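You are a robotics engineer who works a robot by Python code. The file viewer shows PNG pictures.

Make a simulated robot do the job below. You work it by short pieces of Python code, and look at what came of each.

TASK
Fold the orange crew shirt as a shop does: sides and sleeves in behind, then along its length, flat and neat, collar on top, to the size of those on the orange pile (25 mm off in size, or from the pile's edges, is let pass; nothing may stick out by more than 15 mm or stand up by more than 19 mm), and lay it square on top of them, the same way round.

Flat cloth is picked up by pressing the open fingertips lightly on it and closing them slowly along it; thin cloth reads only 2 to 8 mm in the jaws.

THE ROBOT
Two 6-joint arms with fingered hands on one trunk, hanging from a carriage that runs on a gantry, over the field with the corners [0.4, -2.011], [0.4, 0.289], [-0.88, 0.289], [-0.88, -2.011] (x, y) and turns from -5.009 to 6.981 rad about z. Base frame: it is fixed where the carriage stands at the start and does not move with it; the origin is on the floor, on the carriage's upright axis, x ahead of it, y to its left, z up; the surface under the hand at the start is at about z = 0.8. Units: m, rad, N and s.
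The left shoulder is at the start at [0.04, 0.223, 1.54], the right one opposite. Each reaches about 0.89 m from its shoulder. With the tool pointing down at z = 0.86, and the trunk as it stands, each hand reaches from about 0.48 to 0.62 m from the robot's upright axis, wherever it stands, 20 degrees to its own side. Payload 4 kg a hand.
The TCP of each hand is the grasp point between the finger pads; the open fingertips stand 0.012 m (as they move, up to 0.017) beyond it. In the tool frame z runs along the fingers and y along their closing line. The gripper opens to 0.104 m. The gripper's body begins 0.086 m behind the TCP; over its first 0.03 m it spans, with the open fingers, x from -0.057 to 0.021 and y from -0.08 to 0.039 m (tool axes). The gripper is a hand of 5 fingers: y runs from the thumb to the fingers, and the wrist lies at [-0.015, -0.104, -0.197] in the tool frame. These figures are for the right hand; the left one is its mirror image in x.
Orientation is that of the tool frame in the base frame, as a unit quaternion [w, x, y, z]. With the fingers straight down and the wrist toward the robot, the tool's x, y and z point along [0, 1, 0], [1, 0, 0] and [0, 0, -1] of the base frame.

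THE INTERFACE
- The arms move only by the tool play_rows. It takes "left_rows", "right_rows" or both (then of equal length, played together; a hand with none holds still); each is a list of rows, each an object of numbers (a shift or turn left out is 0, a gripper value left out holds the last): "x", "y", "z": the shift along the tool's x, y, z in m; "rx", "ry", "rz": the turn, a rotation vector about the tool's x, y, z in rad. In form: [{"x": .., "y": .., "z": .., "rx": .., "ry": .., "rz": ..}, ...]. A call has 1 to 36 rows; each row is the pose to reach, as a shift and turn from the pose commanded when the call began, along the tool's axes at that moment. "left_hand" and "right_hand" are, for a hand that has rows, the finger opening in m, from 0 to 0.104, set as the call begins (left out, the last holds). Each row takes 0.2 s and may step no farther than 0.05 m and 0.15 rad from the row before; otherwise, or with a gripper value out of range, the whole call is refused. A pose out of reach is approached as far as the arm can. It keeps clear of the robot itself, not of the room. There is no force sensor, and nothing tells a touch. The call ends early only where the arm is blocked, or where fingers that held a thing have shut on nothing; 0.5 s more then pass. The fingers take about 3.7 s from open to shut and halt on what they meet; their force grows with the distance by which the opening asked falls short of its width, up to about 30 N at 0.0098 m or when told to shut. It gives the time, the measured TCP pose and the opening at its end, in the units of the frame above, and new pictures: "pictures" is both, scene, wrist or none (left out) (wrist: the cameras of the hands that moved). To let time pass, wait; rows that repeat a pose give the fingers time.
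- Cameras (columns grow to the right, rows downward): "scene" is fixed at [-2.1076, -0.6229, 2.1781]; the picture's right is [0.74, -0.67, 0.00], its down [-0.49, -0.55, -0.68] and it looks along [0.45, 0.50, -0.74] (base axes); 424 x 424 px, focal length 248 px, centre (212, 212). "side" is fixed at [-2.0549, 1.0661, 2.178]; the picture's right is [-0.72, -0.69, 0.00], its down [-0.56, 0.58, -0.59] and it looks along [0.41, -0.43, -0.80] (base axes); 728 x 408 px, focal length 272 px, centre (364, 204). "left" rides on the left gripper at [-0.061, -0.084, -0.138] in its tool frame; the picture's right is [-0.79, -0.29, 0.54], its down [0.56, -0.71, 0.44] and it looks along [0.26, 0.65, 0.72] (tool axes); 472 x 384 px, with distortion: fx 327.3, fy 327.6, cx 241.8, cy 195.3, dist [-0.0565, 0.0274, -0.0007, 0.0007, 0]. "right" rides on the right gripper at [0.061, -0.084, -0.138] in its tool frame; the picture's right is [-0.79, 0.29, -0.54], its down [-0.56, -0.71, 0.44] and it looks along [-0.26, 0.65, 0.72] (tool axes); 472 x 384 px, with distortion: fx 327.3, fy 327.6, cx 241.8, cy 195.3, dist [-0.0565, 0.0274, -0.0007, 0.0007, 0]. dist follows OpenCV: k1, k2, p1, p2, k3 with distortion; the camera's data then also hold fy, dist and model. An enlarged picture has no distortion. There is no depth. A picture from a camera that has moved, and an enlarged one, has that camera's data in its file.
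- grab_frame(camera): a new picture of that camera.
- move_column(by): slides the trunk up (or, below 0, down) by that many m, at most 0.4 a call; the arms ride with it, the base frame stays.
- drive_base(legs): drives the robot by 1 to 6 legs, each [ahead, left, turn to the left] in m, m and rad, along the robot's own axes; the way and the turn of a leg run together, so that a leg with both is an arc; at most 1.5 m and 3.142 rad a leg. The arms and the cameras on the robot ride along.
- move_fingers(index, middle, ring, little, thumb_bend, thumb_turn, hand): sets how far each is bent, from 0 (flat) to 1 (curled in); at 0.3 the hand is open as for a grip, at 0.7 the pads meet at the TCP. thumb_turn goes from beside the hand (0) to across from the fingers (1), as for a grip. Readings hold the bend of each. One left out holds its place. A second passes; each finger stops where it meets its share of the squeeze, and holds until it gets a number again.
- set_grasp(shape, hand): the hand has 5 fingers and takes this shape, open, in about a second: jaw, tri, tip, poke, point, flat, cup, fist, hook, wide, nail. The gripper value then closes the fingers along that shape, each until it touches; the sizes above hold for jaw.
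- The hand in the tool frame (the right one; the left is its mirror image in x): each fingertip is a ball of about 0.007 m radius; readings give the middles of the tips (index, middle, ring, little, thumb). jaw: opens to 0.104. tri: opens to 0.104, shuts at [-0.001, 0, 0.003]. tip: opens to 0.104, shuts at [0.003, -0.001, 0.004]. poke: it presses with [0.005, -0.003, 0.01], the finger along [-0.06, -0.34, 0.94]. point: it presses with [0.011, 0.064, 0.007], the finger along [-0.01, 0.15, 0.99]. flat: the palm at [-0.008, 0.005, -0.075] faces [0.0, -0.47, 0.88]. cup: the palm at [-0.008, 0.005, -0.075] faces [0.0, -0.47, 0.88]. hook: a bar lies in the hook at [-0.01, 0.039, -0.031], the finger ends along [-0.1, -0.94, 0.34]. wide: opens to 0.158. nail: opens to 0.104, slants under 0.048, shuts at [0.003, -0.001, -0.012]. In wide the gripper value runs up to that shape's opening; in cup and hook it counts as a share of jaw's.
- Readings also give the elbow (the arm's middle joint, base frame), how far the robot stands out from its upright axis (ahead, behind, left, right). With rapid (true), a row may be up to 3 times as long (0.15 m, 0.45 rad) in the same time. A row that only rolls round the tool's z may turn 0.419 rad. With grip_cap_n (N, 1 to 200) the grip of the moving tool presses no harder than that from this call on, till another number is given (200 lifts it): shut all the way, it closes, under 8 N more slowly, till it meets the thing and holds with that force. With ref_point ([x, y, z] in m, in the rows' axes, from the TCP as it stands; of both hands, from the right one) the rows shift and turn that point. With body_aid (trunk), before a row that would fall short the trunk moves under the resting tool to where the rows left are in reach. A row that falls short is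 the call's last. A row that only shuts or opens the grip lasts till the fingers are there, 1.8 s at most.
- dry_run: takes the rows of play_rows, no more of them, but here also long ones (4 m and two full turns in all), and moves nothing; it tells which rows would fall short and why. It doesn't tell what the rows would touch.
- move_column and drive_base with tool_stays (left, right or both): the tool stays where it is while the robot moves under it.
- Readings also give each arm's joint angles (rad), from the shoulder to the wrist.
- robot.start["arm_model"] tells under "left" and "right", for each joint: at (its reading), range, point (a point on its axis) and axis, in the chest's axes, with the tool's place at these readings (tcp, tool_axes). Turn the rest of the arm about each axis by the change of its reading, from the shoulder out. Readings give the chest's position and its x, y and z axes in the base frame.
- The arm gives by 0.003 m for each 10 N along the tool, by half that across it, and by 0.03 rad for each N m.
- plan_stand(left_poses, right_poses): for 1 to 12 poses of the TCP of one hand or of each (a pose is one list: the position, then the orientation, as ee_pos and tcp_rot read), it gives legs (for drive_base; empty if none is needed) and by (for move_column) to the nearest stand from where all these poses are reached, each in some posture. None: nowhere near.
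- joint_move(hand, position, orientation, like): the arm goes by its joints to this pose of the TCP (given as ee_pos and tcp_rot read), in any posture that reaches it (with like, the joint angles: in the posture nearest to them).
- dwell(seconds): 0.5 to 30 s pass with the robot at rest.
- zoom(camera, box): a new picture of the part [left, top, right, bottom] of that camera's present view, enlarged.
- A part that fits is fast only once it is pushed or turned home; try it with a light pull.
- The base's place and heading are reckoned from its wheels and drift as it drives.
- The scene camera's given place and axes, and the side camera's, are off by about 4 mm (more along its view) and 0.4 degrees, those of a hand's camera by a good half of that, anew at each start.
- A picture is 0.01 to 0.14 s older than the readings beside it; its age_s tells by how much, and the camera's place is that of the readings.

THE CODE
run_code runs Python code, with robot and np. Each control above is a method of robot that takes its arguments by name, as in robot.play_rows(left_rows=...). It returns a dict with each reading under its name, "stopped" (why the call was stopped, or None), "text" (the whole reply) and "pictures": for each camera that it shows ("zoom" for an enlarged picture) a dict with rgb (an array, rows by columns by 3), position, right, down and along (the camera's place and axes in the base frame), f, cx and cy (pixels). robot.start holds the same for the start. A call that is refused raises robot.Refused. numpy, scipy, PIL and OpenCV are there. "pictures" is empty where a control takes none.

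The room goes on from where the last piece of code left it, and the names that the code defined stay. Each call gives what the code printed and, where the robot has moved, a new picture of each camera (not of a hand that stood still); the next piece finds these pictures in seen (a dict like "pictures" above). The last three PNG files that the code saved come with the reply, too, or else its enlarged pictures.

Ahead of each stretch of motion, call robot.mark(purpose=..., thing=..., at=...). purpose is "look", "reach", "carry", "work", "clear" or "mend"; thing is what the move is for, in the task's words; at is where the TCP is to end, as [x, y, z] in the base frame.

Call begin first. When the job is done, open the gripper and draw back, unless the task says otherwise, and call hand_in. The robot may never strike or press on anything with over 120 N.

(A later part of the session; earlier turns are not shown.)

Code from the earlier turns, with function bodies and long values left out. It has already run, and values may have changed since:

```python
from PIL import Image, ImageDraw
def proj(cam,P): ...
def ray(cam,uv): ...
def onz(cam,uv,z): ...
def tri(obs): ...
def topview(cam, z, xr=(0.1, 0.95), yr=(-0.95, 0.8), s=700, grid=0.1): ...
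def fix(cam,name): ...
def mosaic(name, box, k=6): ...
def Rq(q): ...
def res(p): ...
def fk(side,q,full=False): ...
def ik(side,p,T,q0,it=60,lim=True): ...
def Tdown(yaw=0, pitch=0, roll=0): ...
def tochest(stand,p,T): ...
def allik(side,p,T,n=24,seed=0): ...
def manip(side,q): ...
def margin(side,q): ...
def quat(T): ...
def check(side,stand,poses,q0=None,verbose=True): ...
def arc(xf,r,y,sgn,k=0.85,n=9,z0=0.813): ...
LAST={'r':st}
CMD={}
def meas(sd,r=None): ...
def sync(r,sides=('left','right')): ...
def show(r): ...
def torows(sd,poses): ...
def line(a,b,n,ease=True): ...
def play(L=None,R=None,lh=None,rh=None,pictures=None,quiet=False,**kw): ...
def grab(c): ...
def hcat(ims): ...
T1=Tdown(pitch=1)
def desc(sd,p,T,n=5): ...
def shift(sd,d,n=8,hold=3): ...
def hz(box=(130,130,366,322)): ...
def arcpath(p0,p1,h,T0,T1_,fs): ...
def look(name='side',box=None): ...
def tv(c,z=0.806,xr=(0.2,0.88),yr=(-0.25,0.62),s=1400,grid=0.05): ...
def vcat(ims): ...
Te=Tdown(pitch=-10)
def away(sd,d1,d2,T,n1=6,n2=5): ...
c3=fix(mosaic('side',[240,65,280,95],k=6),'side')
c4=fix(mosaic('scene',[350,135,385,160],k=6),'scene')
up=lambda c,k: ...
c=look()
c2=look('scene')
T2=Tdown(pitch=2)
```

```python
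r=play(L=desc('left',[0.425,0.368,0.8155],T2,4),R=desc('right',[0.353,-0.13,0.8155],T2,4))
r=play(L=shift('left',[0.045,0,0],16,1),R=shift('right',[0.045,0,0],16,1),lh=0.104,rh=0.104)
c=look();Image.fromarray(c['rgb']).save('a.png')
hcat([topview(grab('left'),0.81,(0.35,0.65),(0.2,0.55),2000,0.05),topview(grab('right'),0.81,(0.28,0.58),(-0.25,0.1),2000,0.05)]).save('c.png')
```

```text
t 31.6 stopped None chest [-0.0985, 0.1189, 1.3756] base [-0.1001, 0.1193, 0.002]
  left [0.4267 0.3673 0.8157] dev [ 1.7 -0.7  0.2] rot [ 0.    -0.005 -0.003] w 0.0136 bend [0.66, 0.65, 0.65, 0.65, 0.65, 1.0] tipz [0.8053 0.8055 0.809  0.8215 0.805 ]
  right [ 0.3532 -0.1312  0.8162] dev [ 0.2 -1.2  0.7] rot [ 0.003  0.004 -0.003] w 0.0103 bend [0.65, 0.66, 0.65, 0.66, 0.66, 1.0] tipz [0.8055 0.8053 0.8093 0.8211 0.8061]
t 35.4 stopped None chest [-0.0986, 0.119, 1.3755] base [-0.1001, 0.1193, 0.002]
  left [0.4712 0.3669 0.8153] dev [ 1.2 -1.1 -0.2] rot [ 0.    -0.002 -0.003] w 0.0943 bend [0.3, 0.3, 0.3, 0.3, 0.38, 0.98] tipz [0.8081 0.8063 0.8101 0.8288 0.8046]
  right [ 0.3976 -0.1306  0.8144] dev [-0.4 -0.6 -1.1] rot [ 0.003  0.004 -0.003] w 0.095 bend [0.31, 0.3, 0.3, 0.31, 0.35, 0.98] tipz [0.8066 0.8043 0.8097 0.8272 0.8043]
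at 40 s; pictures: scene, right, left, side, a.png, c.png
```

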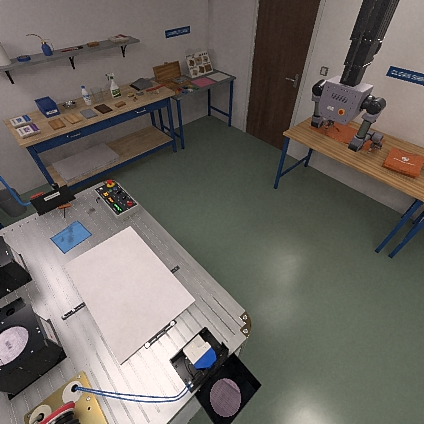

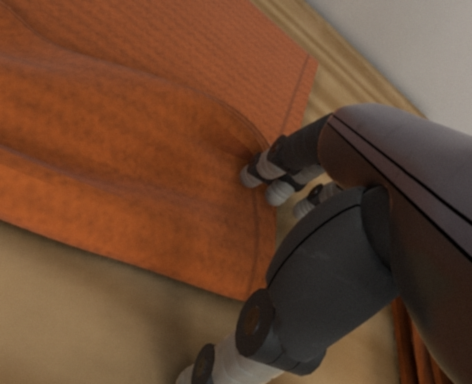

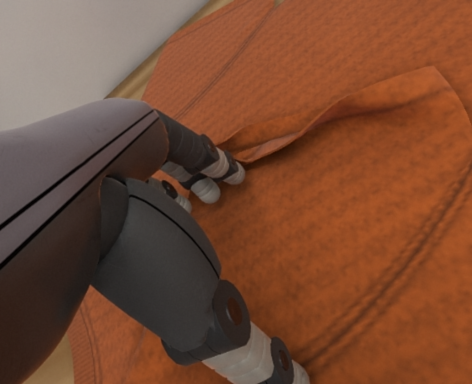

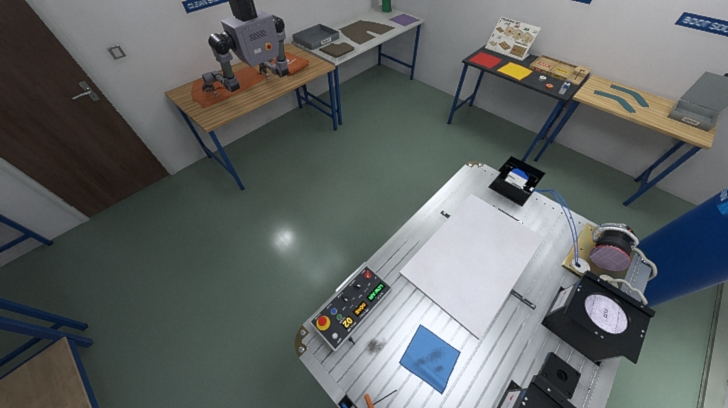

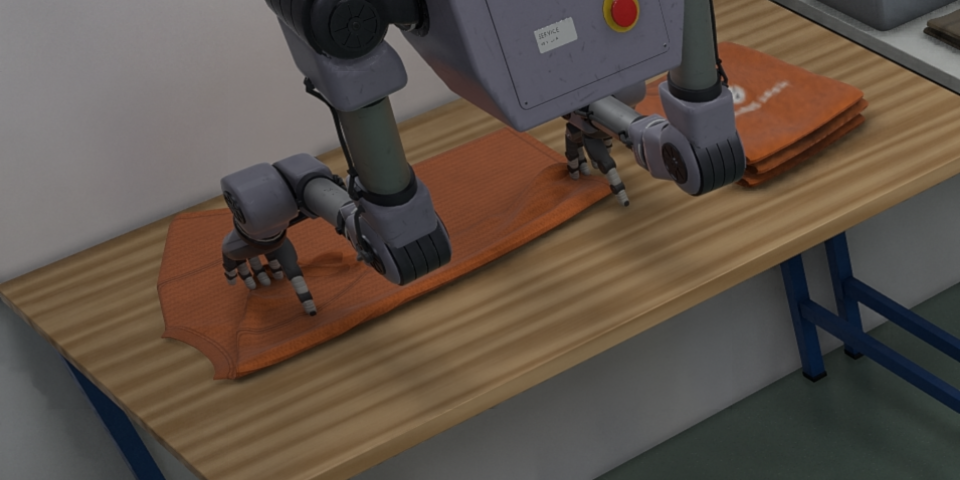

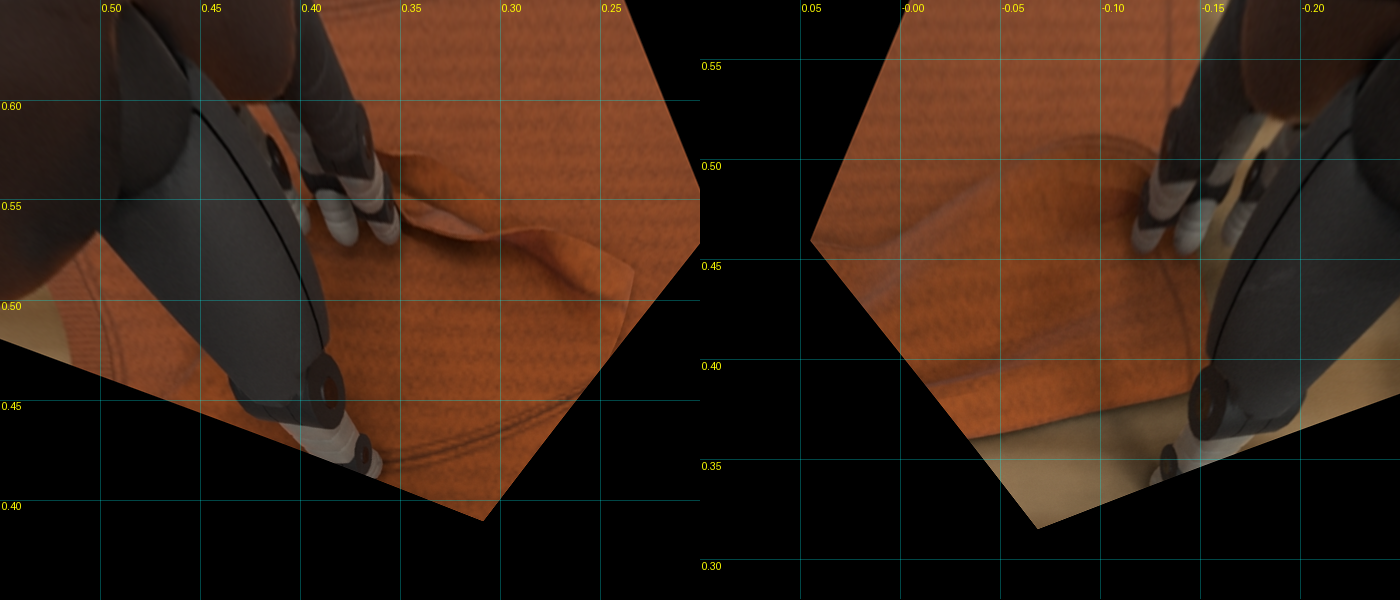

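```python
print(CMD);show(LAST['r']);print(LAST['r']['left_fingertips'],LAST['r']['right_fingertips'])
c=look();c2=look('scene')
vcat([tv(c,xr=(0.26,0.74)),tv(c2,xr=(0.26,0.74))]).save('b.png')
gl=grab('left');gr=grab('right')
hcat([Image.fromarray(x['rgb']).resize((944,768),Image.BICUBIC) for x in(gl,gr)]).save('a.png')
topview(gr,0.806,(0.28,0.78),(-0.25,0.2),1800,0.05).save('c.png')
```

```text
{'left': (array([0.47  , 0.368 , 0.8155]), array([[-0.    ,  0.9994,  0.0349],
       [ 1.    ,  0.    ,  0.    ],
       [-0.    ,  0.0349, -0.9994]])), 'right': (array([ 0.398 , -0.13  ,  0.8155]), array([[-0.    ,  0.9994,  0.0349],
       [ 1.    ,  0.    ,  0.    ],
       [-0.    ,  0.0349, -0.9994]]))}
t 35.4 stopped None chest [-0.0986, 0.119, 1.3755] base [-0.1001, 0.1193, 0.002]
  left [0.4712 0.3669 0.8153] dev [ 1.2 -1.1 -0.2] rot [ 0.    -0.002 -0.003] w 0.0943 bend [0.3, 0.3, 0.3, 0.3, 0.38, 0.98] tipz [0.8081 0.8063 0.8101 0.8288 0.8046]
  right [ 0.3976 -0.1306  0.8144] dev [-0.4 -0.6 -1.1] rot [ 0.003  0.004 -0.003] w 0.095 bend [0.31, 0.3, 0.3, 0.31, 0.35, 0.98] tipz [0.8066 0.8043 0.8097 0.8272 0.8043]
[[-0.011, 0.0579, 0.0023], [0.01, 0.0592, 0.0042], [0.0319, 0.0594, 0.0004], [0.0557, 0.0554, -0.0185], [-0.0016, -0.0564, 0.0016]] [[0.0111, 0.0592, 0.0027], [-0.0095, 0.0584, 0.0049], [-0.0317, 0.0599, -0.0005], [-0.0545, 0.0538, -0.0183], [-0.0001, -0.0593, 0.0013]]
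at 48 s; pictures: b.png, a.png, c.png
```

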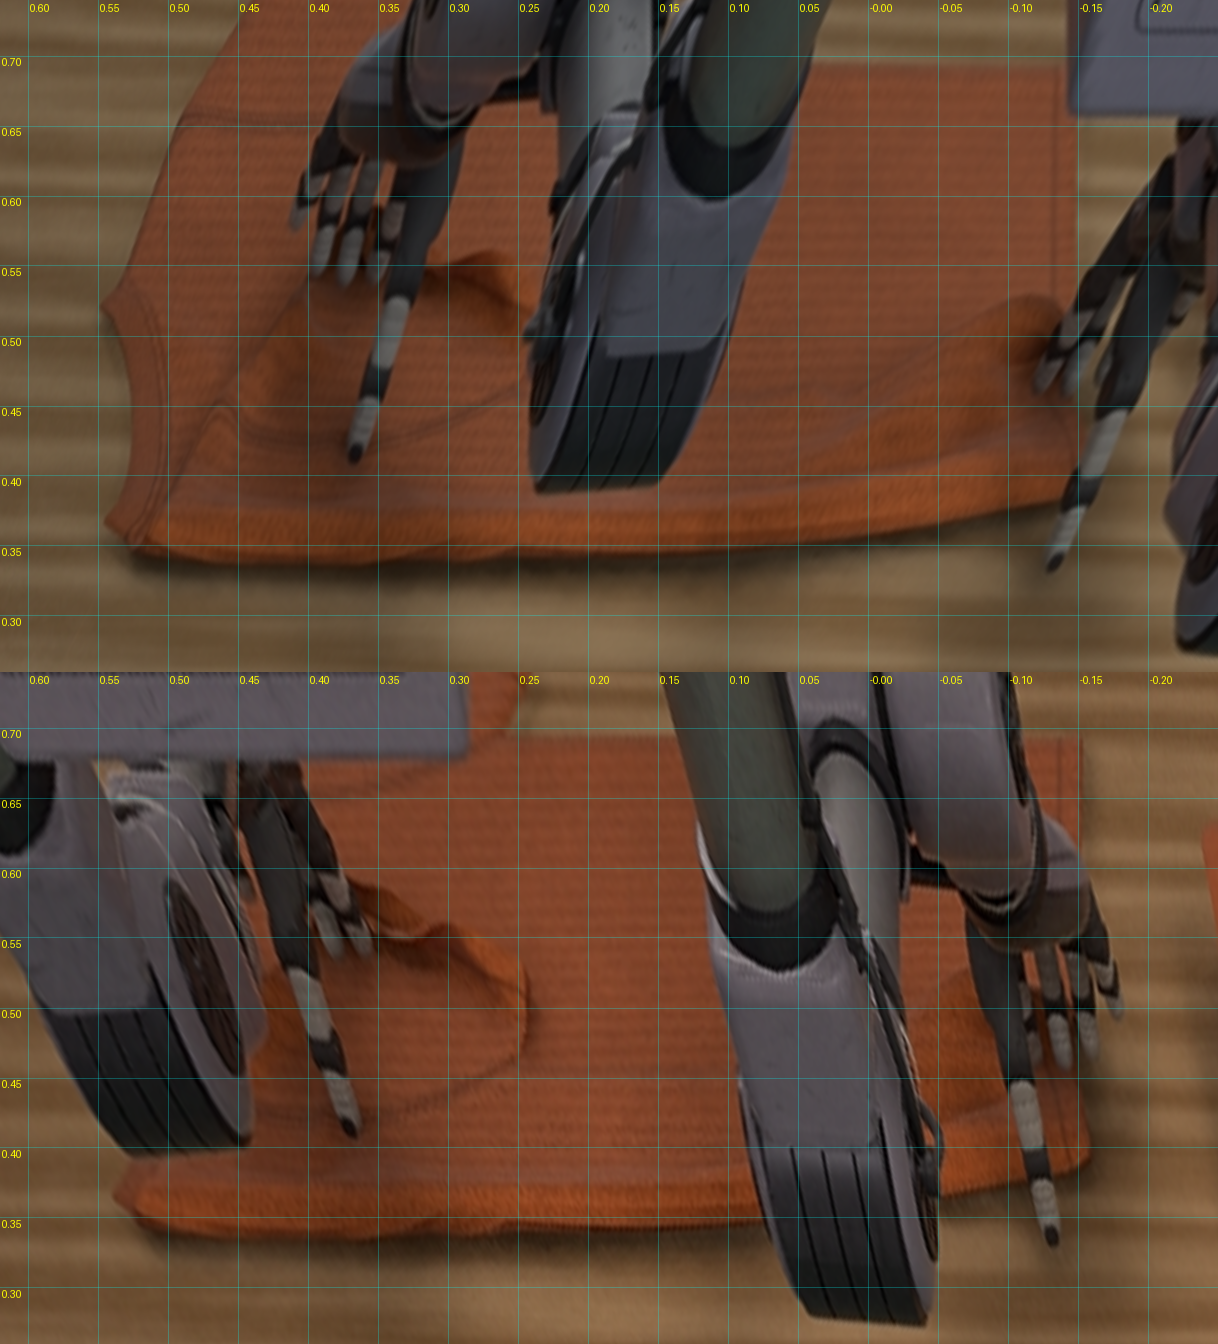

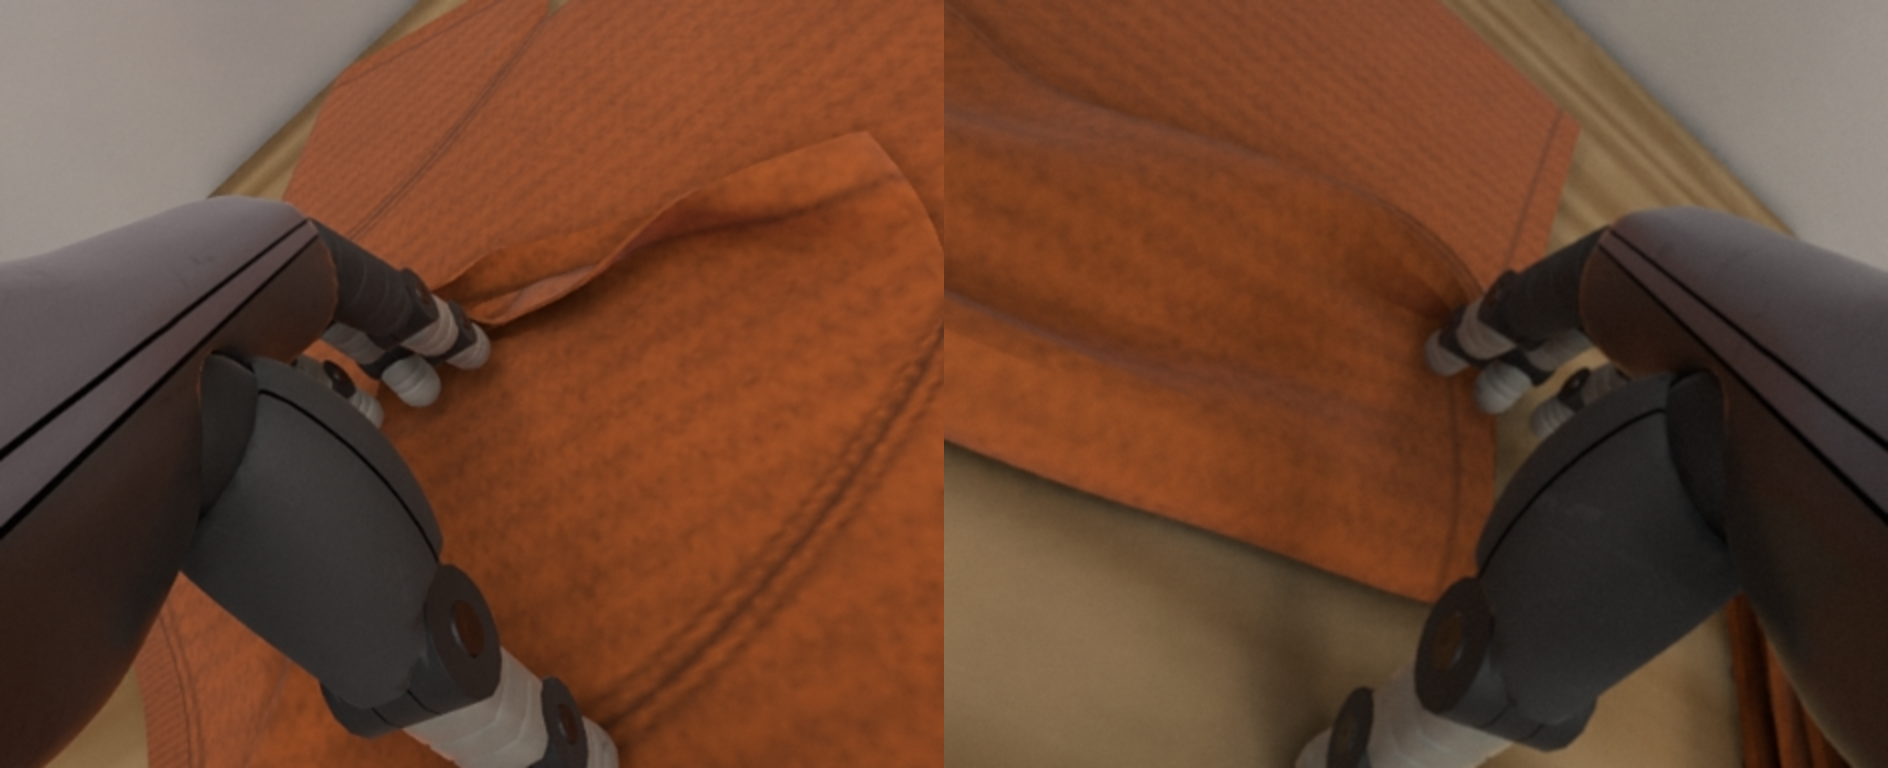

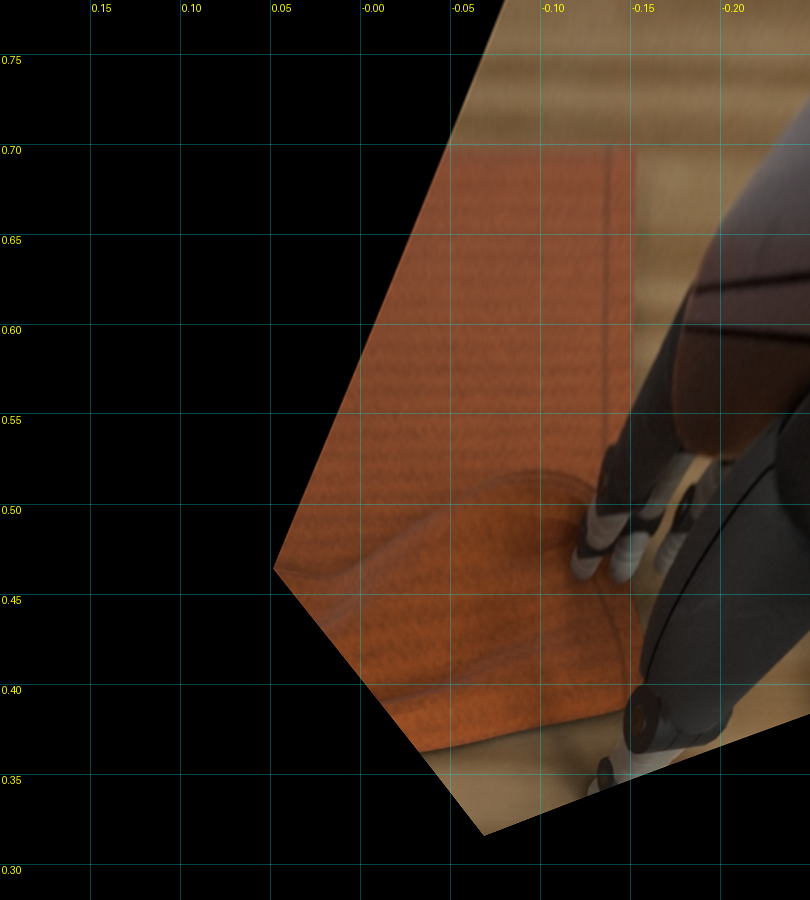

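```python
robot.mark(purpose='mend',thing='orange crew shirt: draw the hem corner back, turn the cuff out',at=[0.338,-0.13,0.817])
Ta=Tdown(pitch=0)
a=line(CMD['right'],([0.396,-0.13,0.8165],Ta),1,False);a+=line(a[-1],([0.338,-0.131,0.8165],Ta),8)
r=play(R=a)
r=robot.move_fingers(index=0.12,middle=0.12,ring=0.12,little=0.12,hand='left');LAST['r']=r;show(r);print(r['left_fingertips'])
c=look();c2=look('scene')
vcat([tv(c,xr=(0.26,0.74)),tv(c2,xr=(0.26,0.74))]).save('b.png')
gl=grab('left');gr=grab('right')
hcat([Image.fromarray(x['rgb']).resize((708,576),Image.BICUBIC) for x in(gl,gr)]).save('a.png')
hcat([topview(gl,0.807,(0.28,0.73),(0.15,0.55),1600,0.05),topview(gr,0.806,(0.28,0.73),(-0.25,0.2),1600,0.05)]).save('c.png')
```

```text
t 50.5 stopped None chest [-0.0983, 0.119, 1.3755] base [-0.1, 0.1193, 0.002]
  left [0.4718 0.367  0.8156] dev [ 1.8 -1.   0.1] rot [ 0.    -0.005 -0.003] w 0.0964 bend [0.3, 0.3, 0.3, 0.3, 0.36, 0.98] tipz [0.8086 0.8067 0.8106 0.8293 0.8053]
  right [ 0.3382 -0.1318  0.8159] dev [ 0.2 -0.8 -0.6] rot [-0.004 -0.001  0.   ] w 0.095 bend [0.3, 0.3, 0.3, 0.31, 0.35, 0.98] tipz [0.8062 0.8041 0.8096 0.8275 0.8075]
t 52.2 stopped None chest [-0.0984, 0.119, 1.3755] base [-0.1, 0.1193, 0.002]
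  left [0.4716 0.367  0.8155] dev [ 1.6 -1.   0. ] rot [ 0.    -0.005 -0.003] w 0.1214 bend [0.16, 0.12, 0.12, 0.15, 0.08, 0.98] tipz [0.8167 0.8174 0.8242 0.8371 0.8052]
  right [ 0.3382 -0.1318  0.816 ] dev [ 0.2 -0.8 -0.5] rot [-0.004 -0.001  0.   ] w 0.0952 bend [0.3, 0.3, 0.3, 0.31, 0.35, 0.98] tipz [0.8063 0.8042 0.8097 0.8276 0.8076]
[[-0.0123, 0.0765, -0.0052], [0.0104, 0.0888, -0.0054], [0.0342, 0.0846, -0.0124], [0.057, 0.0648, -0.0261], [-0.0003, -0.0597, 0.0009]]
at 59 s; pictures: scene, right, left, side, b.png, a.png, c.png
```

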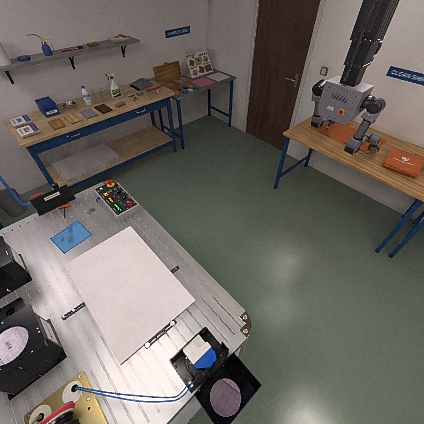

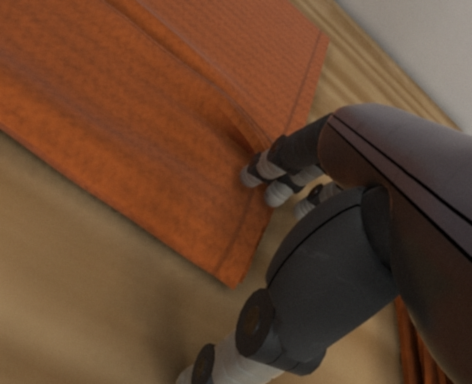

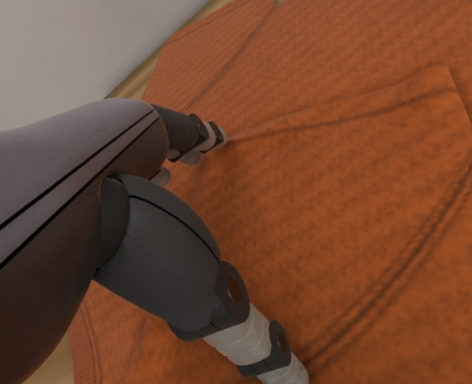

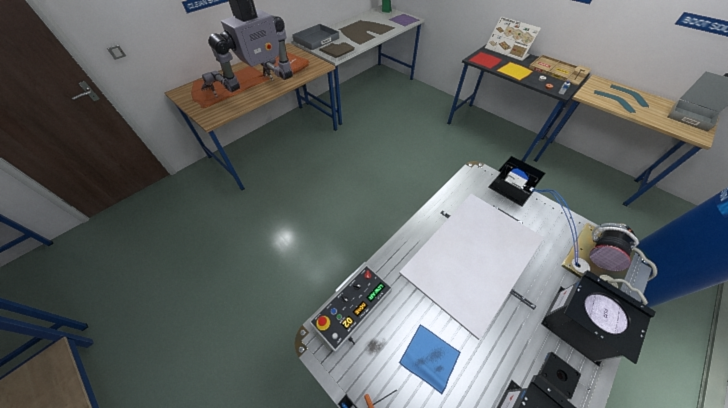

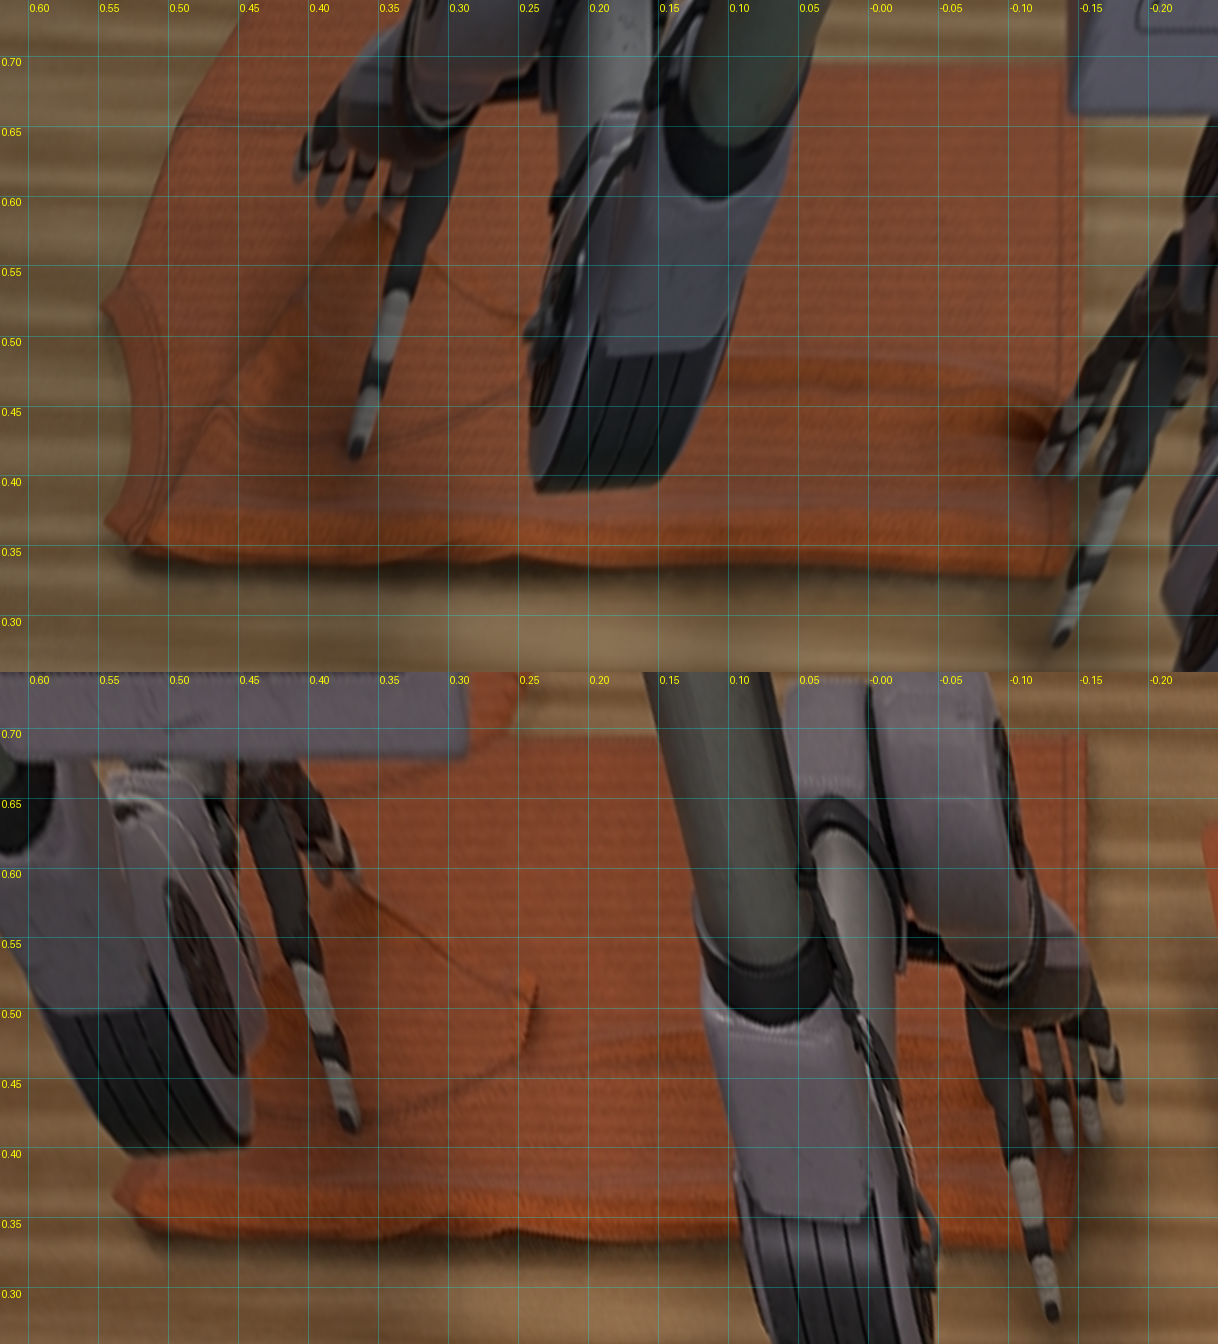

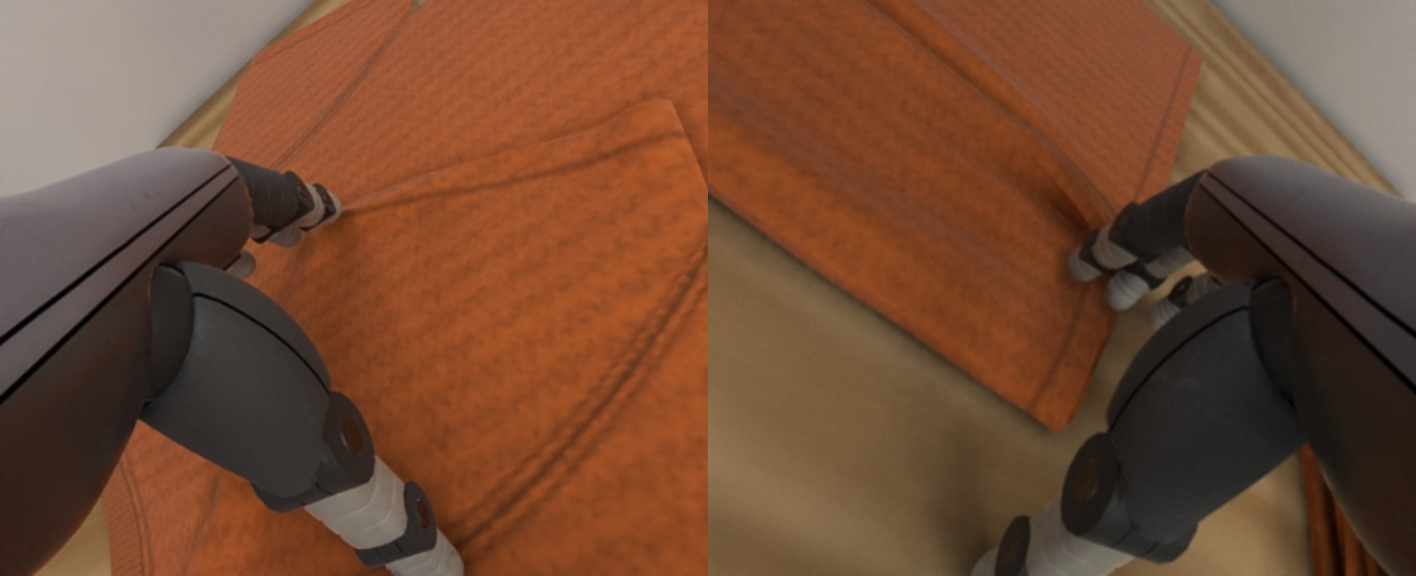

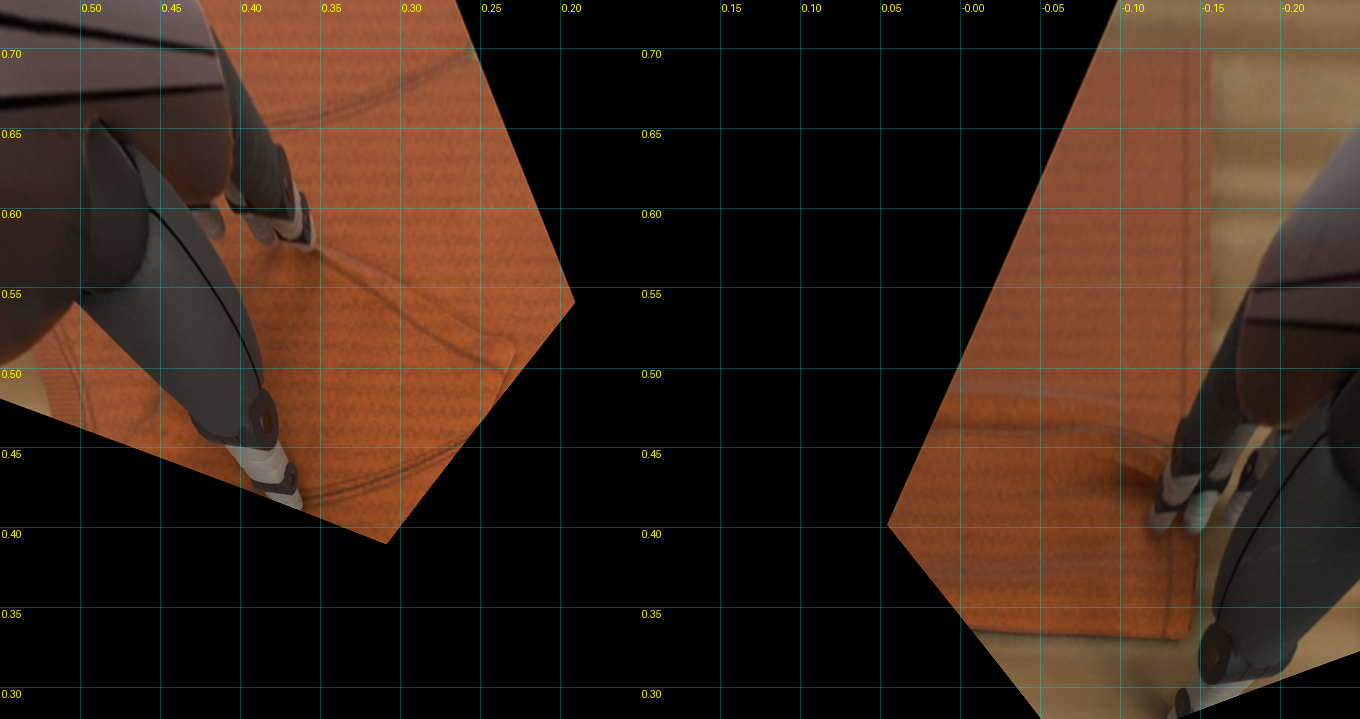

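```python
r=play(R=line(CMD['right'],([0.330,-0.143,0.8165],Ta),4))
gr0=grab('right')
robot.mark(purpose='clear',thing='orange crew shirt: near flap',at=[0.47,0.368,0.88])
r=play(L=line(CMD['left'],([0.475,0.368,0.88],Tdown()),4),R=line(CMD['right'],([0.330,-0.143,0.87],Tdown()),4))
c=look();c2=look('scene')
vcat([tv(c,xr=(0.26,0.74)),tv(c2,xr=(0.26,0.74))]).save('b.png')
gl=grab('left');gr=grab('right')
Image.fromarray(c['rgb']).resize((1440,720),Image.BICUBIC).save('a.png')
hcat([topview(gl,0.806,(0.28,0.78),(0.15,0.55),1600,0.05),topview(gr,0.804,(0.28,0.78),(-0.25,0.2),1600,0.05)]).save('c.png')
```

```text
t 62.2 stopped None chest [-0.0985, 0.119, 1.3755] base [-0.1, 0.1193, 0.002]
  left [0.4716 0.3669 0.8155] dev [ 1.6 -1.1  0. ] rot [ 0.    -0.002 -0.003] w 0.1272 bend [0.12, 0.12, 0.12, 0.11, 0.13, 0.98] tipz [0.8211 0.8178 0.824  0.8392 0.8056]
  right [ 0.3296 -0.1439  0.816 ] dev [-0.4 -0.9 -0.5] rot [-0.003  0.     0.   ] w 0.095 bend [0.31, 0.3, 0.3, 0.31, 0.35, 0.98] tipz [0.8058 0.8041 0.8096 0.8275 0.8077]
t 64.2 stopped None chest [-0.0985, 0.119, 1.3755] base [-0.1001, 0.1193, 0.002]
  left [0.4757 0.3669 0.8794] dev [ 0.7 -1.1 -0.6] rot [-0.003 -0.    -0.003] w 0.1272 bend [0.12, 0.12, 0.12, 0.11, 0.13, 0.98] tipz [0.882  0.8785 0.8847 0.9004 0.8717]
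  right [ 0.33   -0.1436  0.8695] dev [ 0.  -0.6 -0.5] rot [-0.004  0.001  0.   ] w 0.0943 bend [0.32, 0.3, 0.3, 0.31, 0.35, 0.98] tipz [0.8592 0.8576 0.863  0.881  0.8613]
at 71 s; pictures: scene, right, left, side, b.png, a.png, c.png
```

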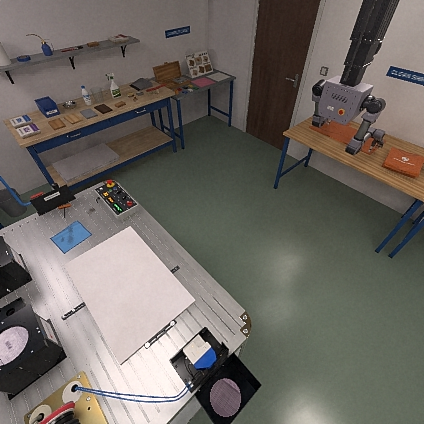

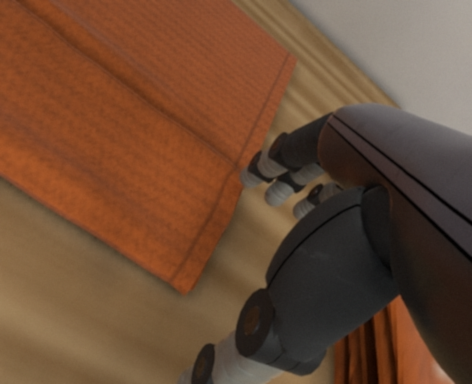

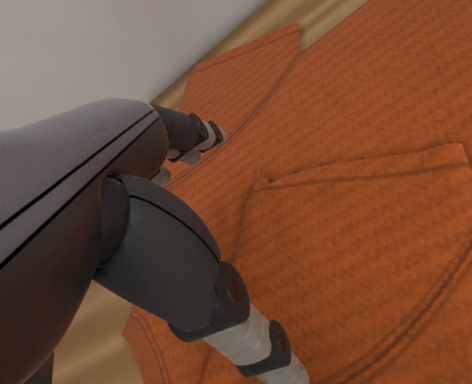

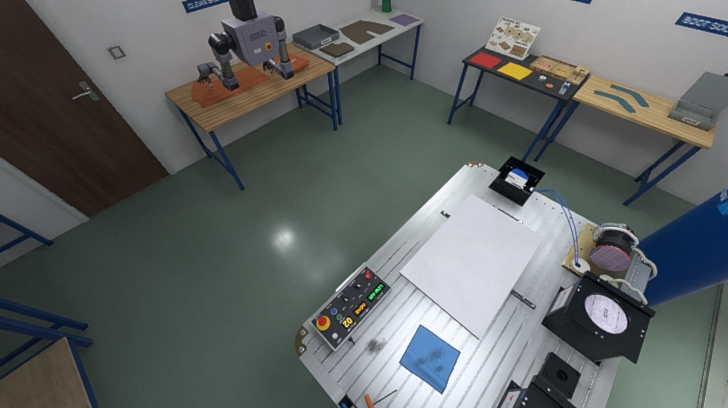

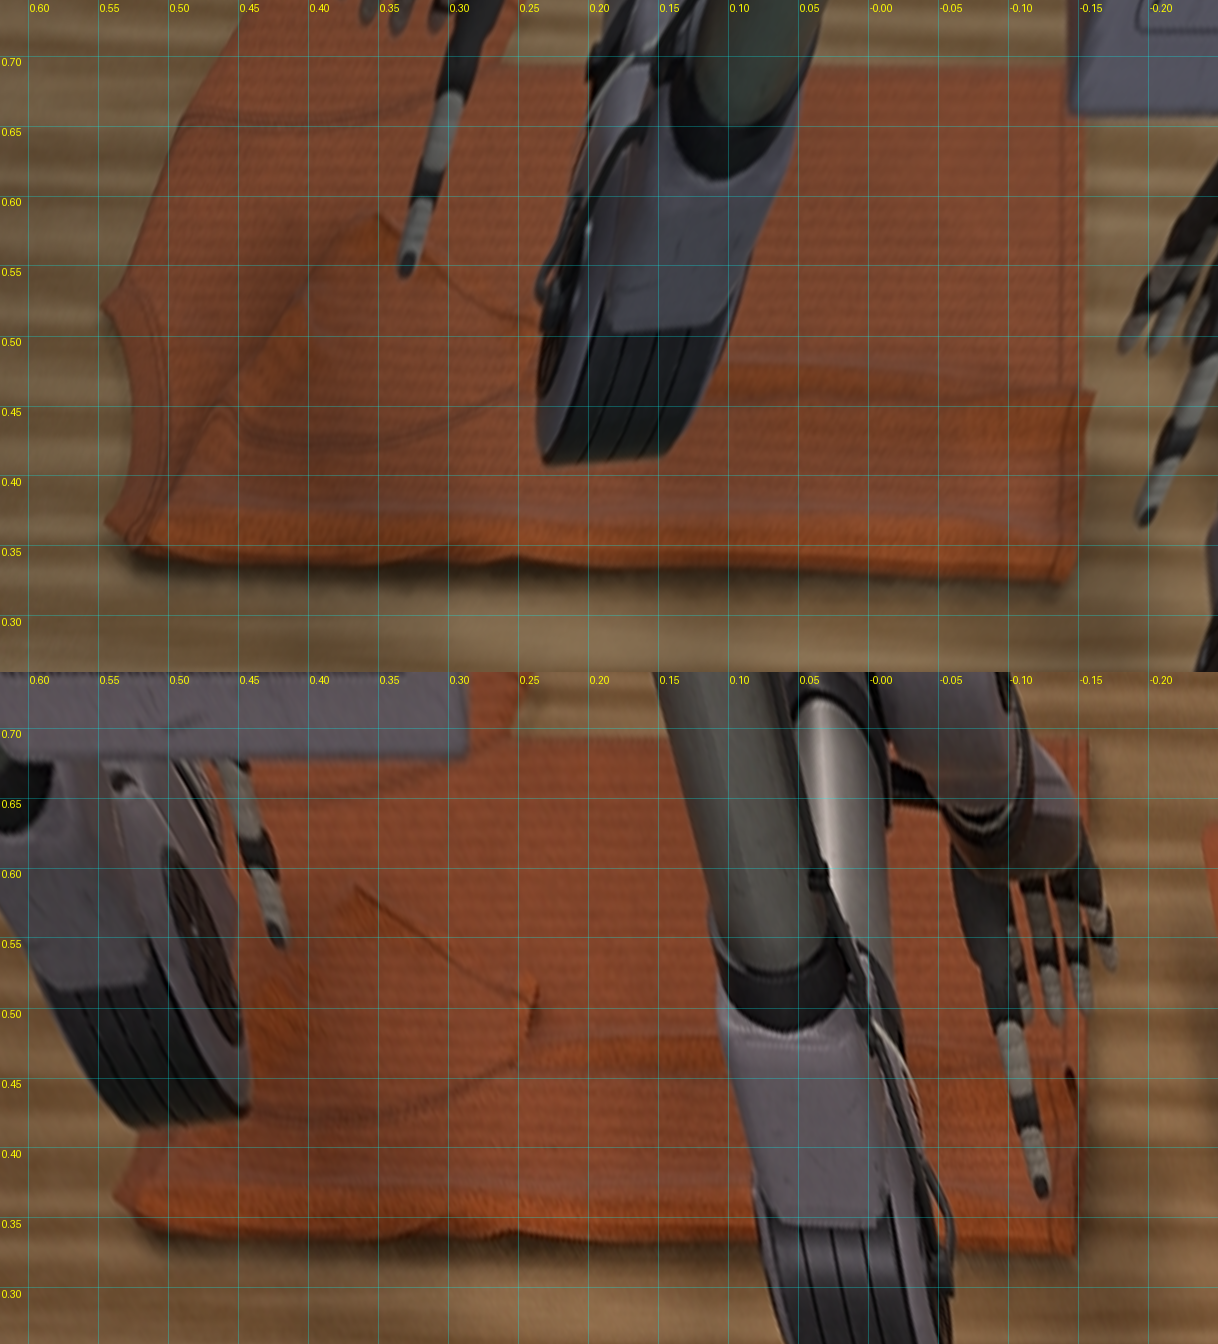

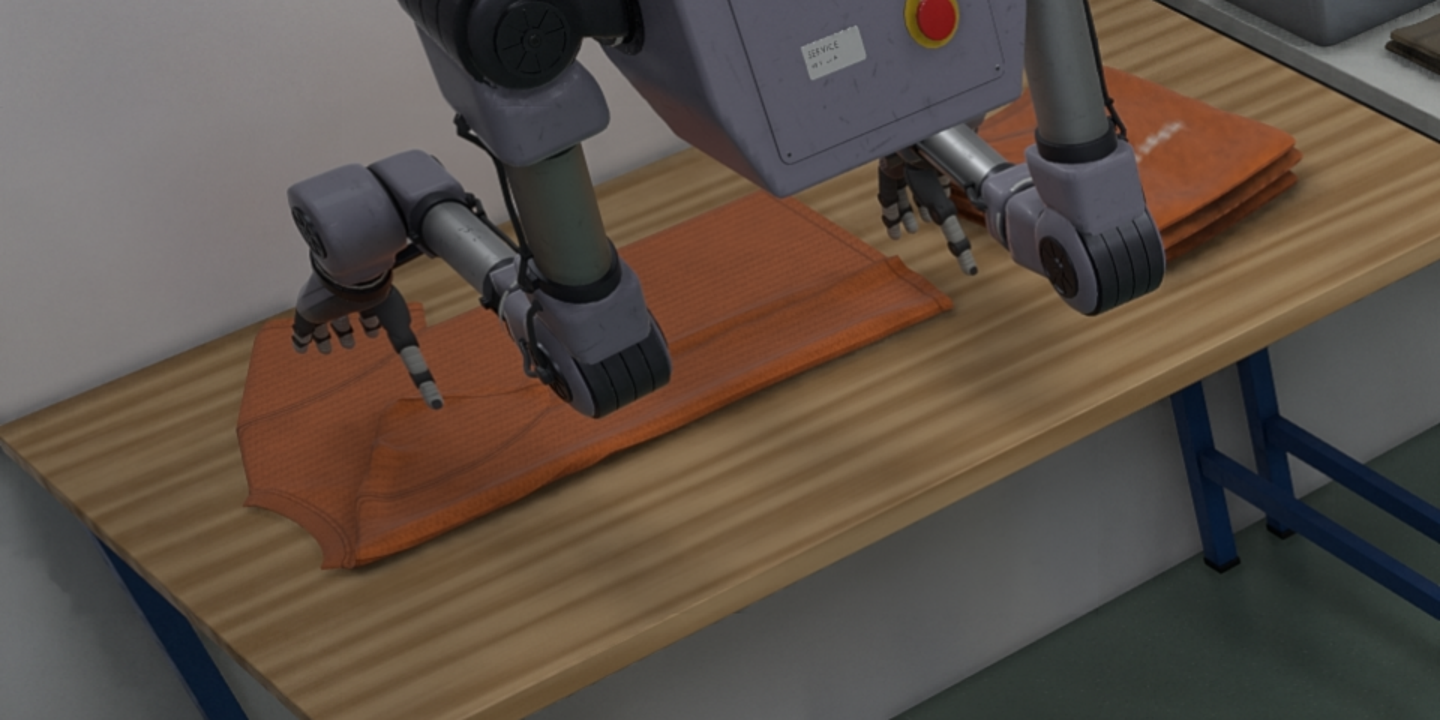

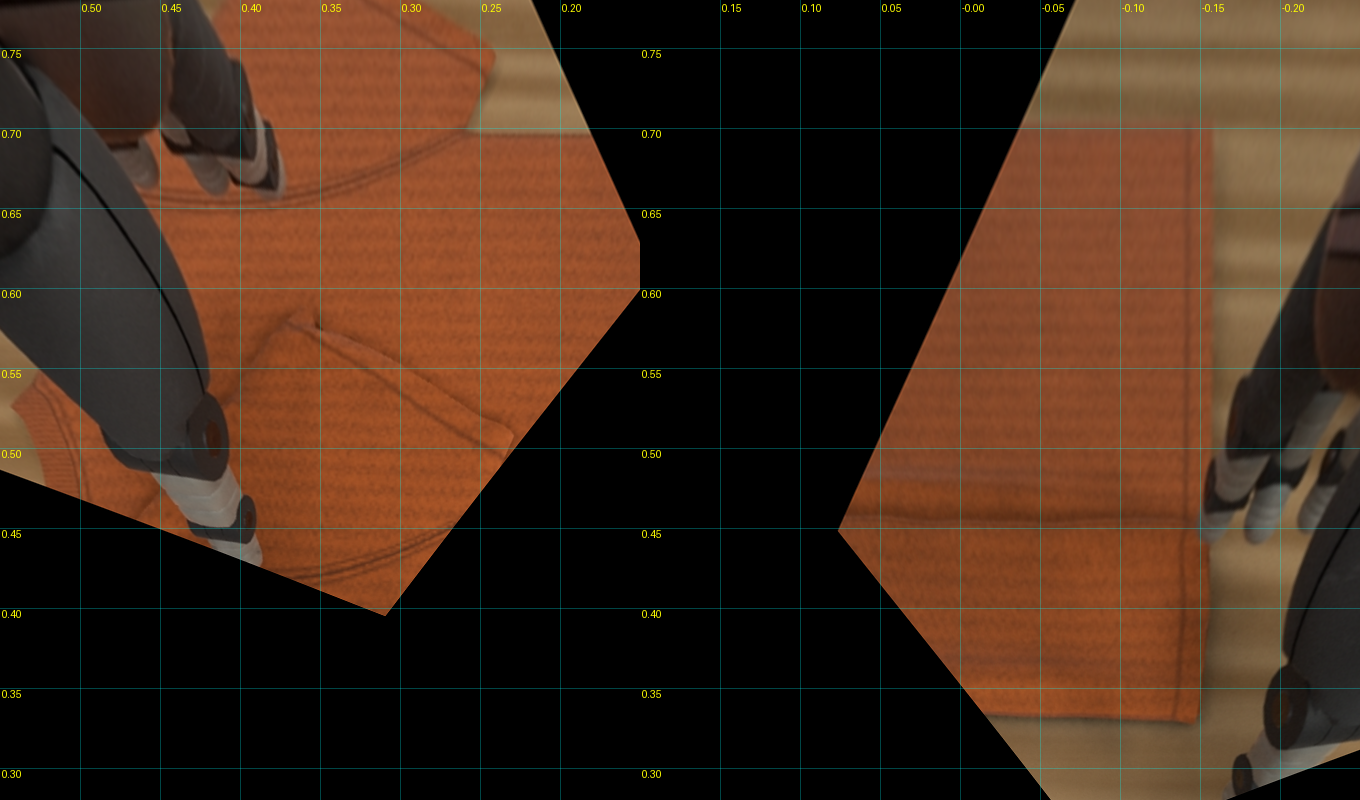

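```python
robot.mark(purpose='reach',thing='orange crew shirt: far sleeve and far hem corner',at=[0.775,0.37,0.865])
r=play(L=line(CMD['left'],([0.495,0.37,0.87],T1),11),R=line(CMD['right'],([0.392,-0.134,0.865],T1),11),lh=0.04,rh=0.04)
L5=grab('left');R5=grab('right')
r=robot.drive_base(legs=[[0.275,0,0]]);sync(r);show(r);print(r['stands out'],r['left_fingertips'])
gl=grab('left');gr=grab('right')
hcat([topview(gl,0.802,(0.6,0.92),(0.15,0.5),2000,0.05),topview(gr,0.802,(0.6,0.92),(-0.25,0.1),2000,0.05)]).save('c.png')
c=look();c2=look('scene');Image.fromarray(c['rgb']).save('a.png');Image.fromarray(c2['rgb']).save('b.png')
```

```text
t 74.7 stopped None chest [-0.0986, 0.119, 1.3755] base [-0.1001, 0.1193, 0.002]
  left [0.4958 0.3694 0.8698] dev [ 0.8 -0.6 -0.2] rot [ 0.    -0.002 -0.003] w 0.0407 bend [0.55, 0.54, 0.54, 0.55, 0.54, 1.0] tipz [0.8593 0.859  0.8635 0.8753 0.8596]
  right [ 0.3916 -0.1343  0.864 ] dev [-0.4 -0.3 -1. ] rot [0.001 0.005 0.   ] w 0.0393 bend [0.55, 0.55, 0.54, 0.54, 0.55, 1.0] tipz [0.853  0.8534 0.8558 0.8696 0.8535]
t 76.8 stopped None chest [0.1787, 0.1184, 1.3755] base [0.1786, 0.1189, 0.005]
  left [0.774  0.3669 0.8697] dev [0. 0. 0.] rot [0. 0. 0.] w 0.0407 bend [0.55, 0.54, 0.54, 0.55, 0.54, 1.0] tipz [0.8592 0.8589 0.8634 0.8752 0.8595]
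  right [ 0.6684 -0.1363  0.8643] dev [0. 0. 0.] rot [0. 0. 0.] w 0.0393 bend [0.55, 0.55, 0.54, 0.54, 0.55, 1.0] tipz [0.8533 0.8537 0.8561 0.8699 0.8538]
[0.66, 0.09, 0.31, 0.32] [[-0.0079, 0.0271, 0.004], [0.0102, 0.0269, 0.0043], [0.0274, 0.0278, -0.0001], [0.0489, 0.0282, -0.0119], [-0.0004, -0.0274, 0.0027]]
at 77 s; pictures: scene, right, left, side, c.png, a.png, b.png
```

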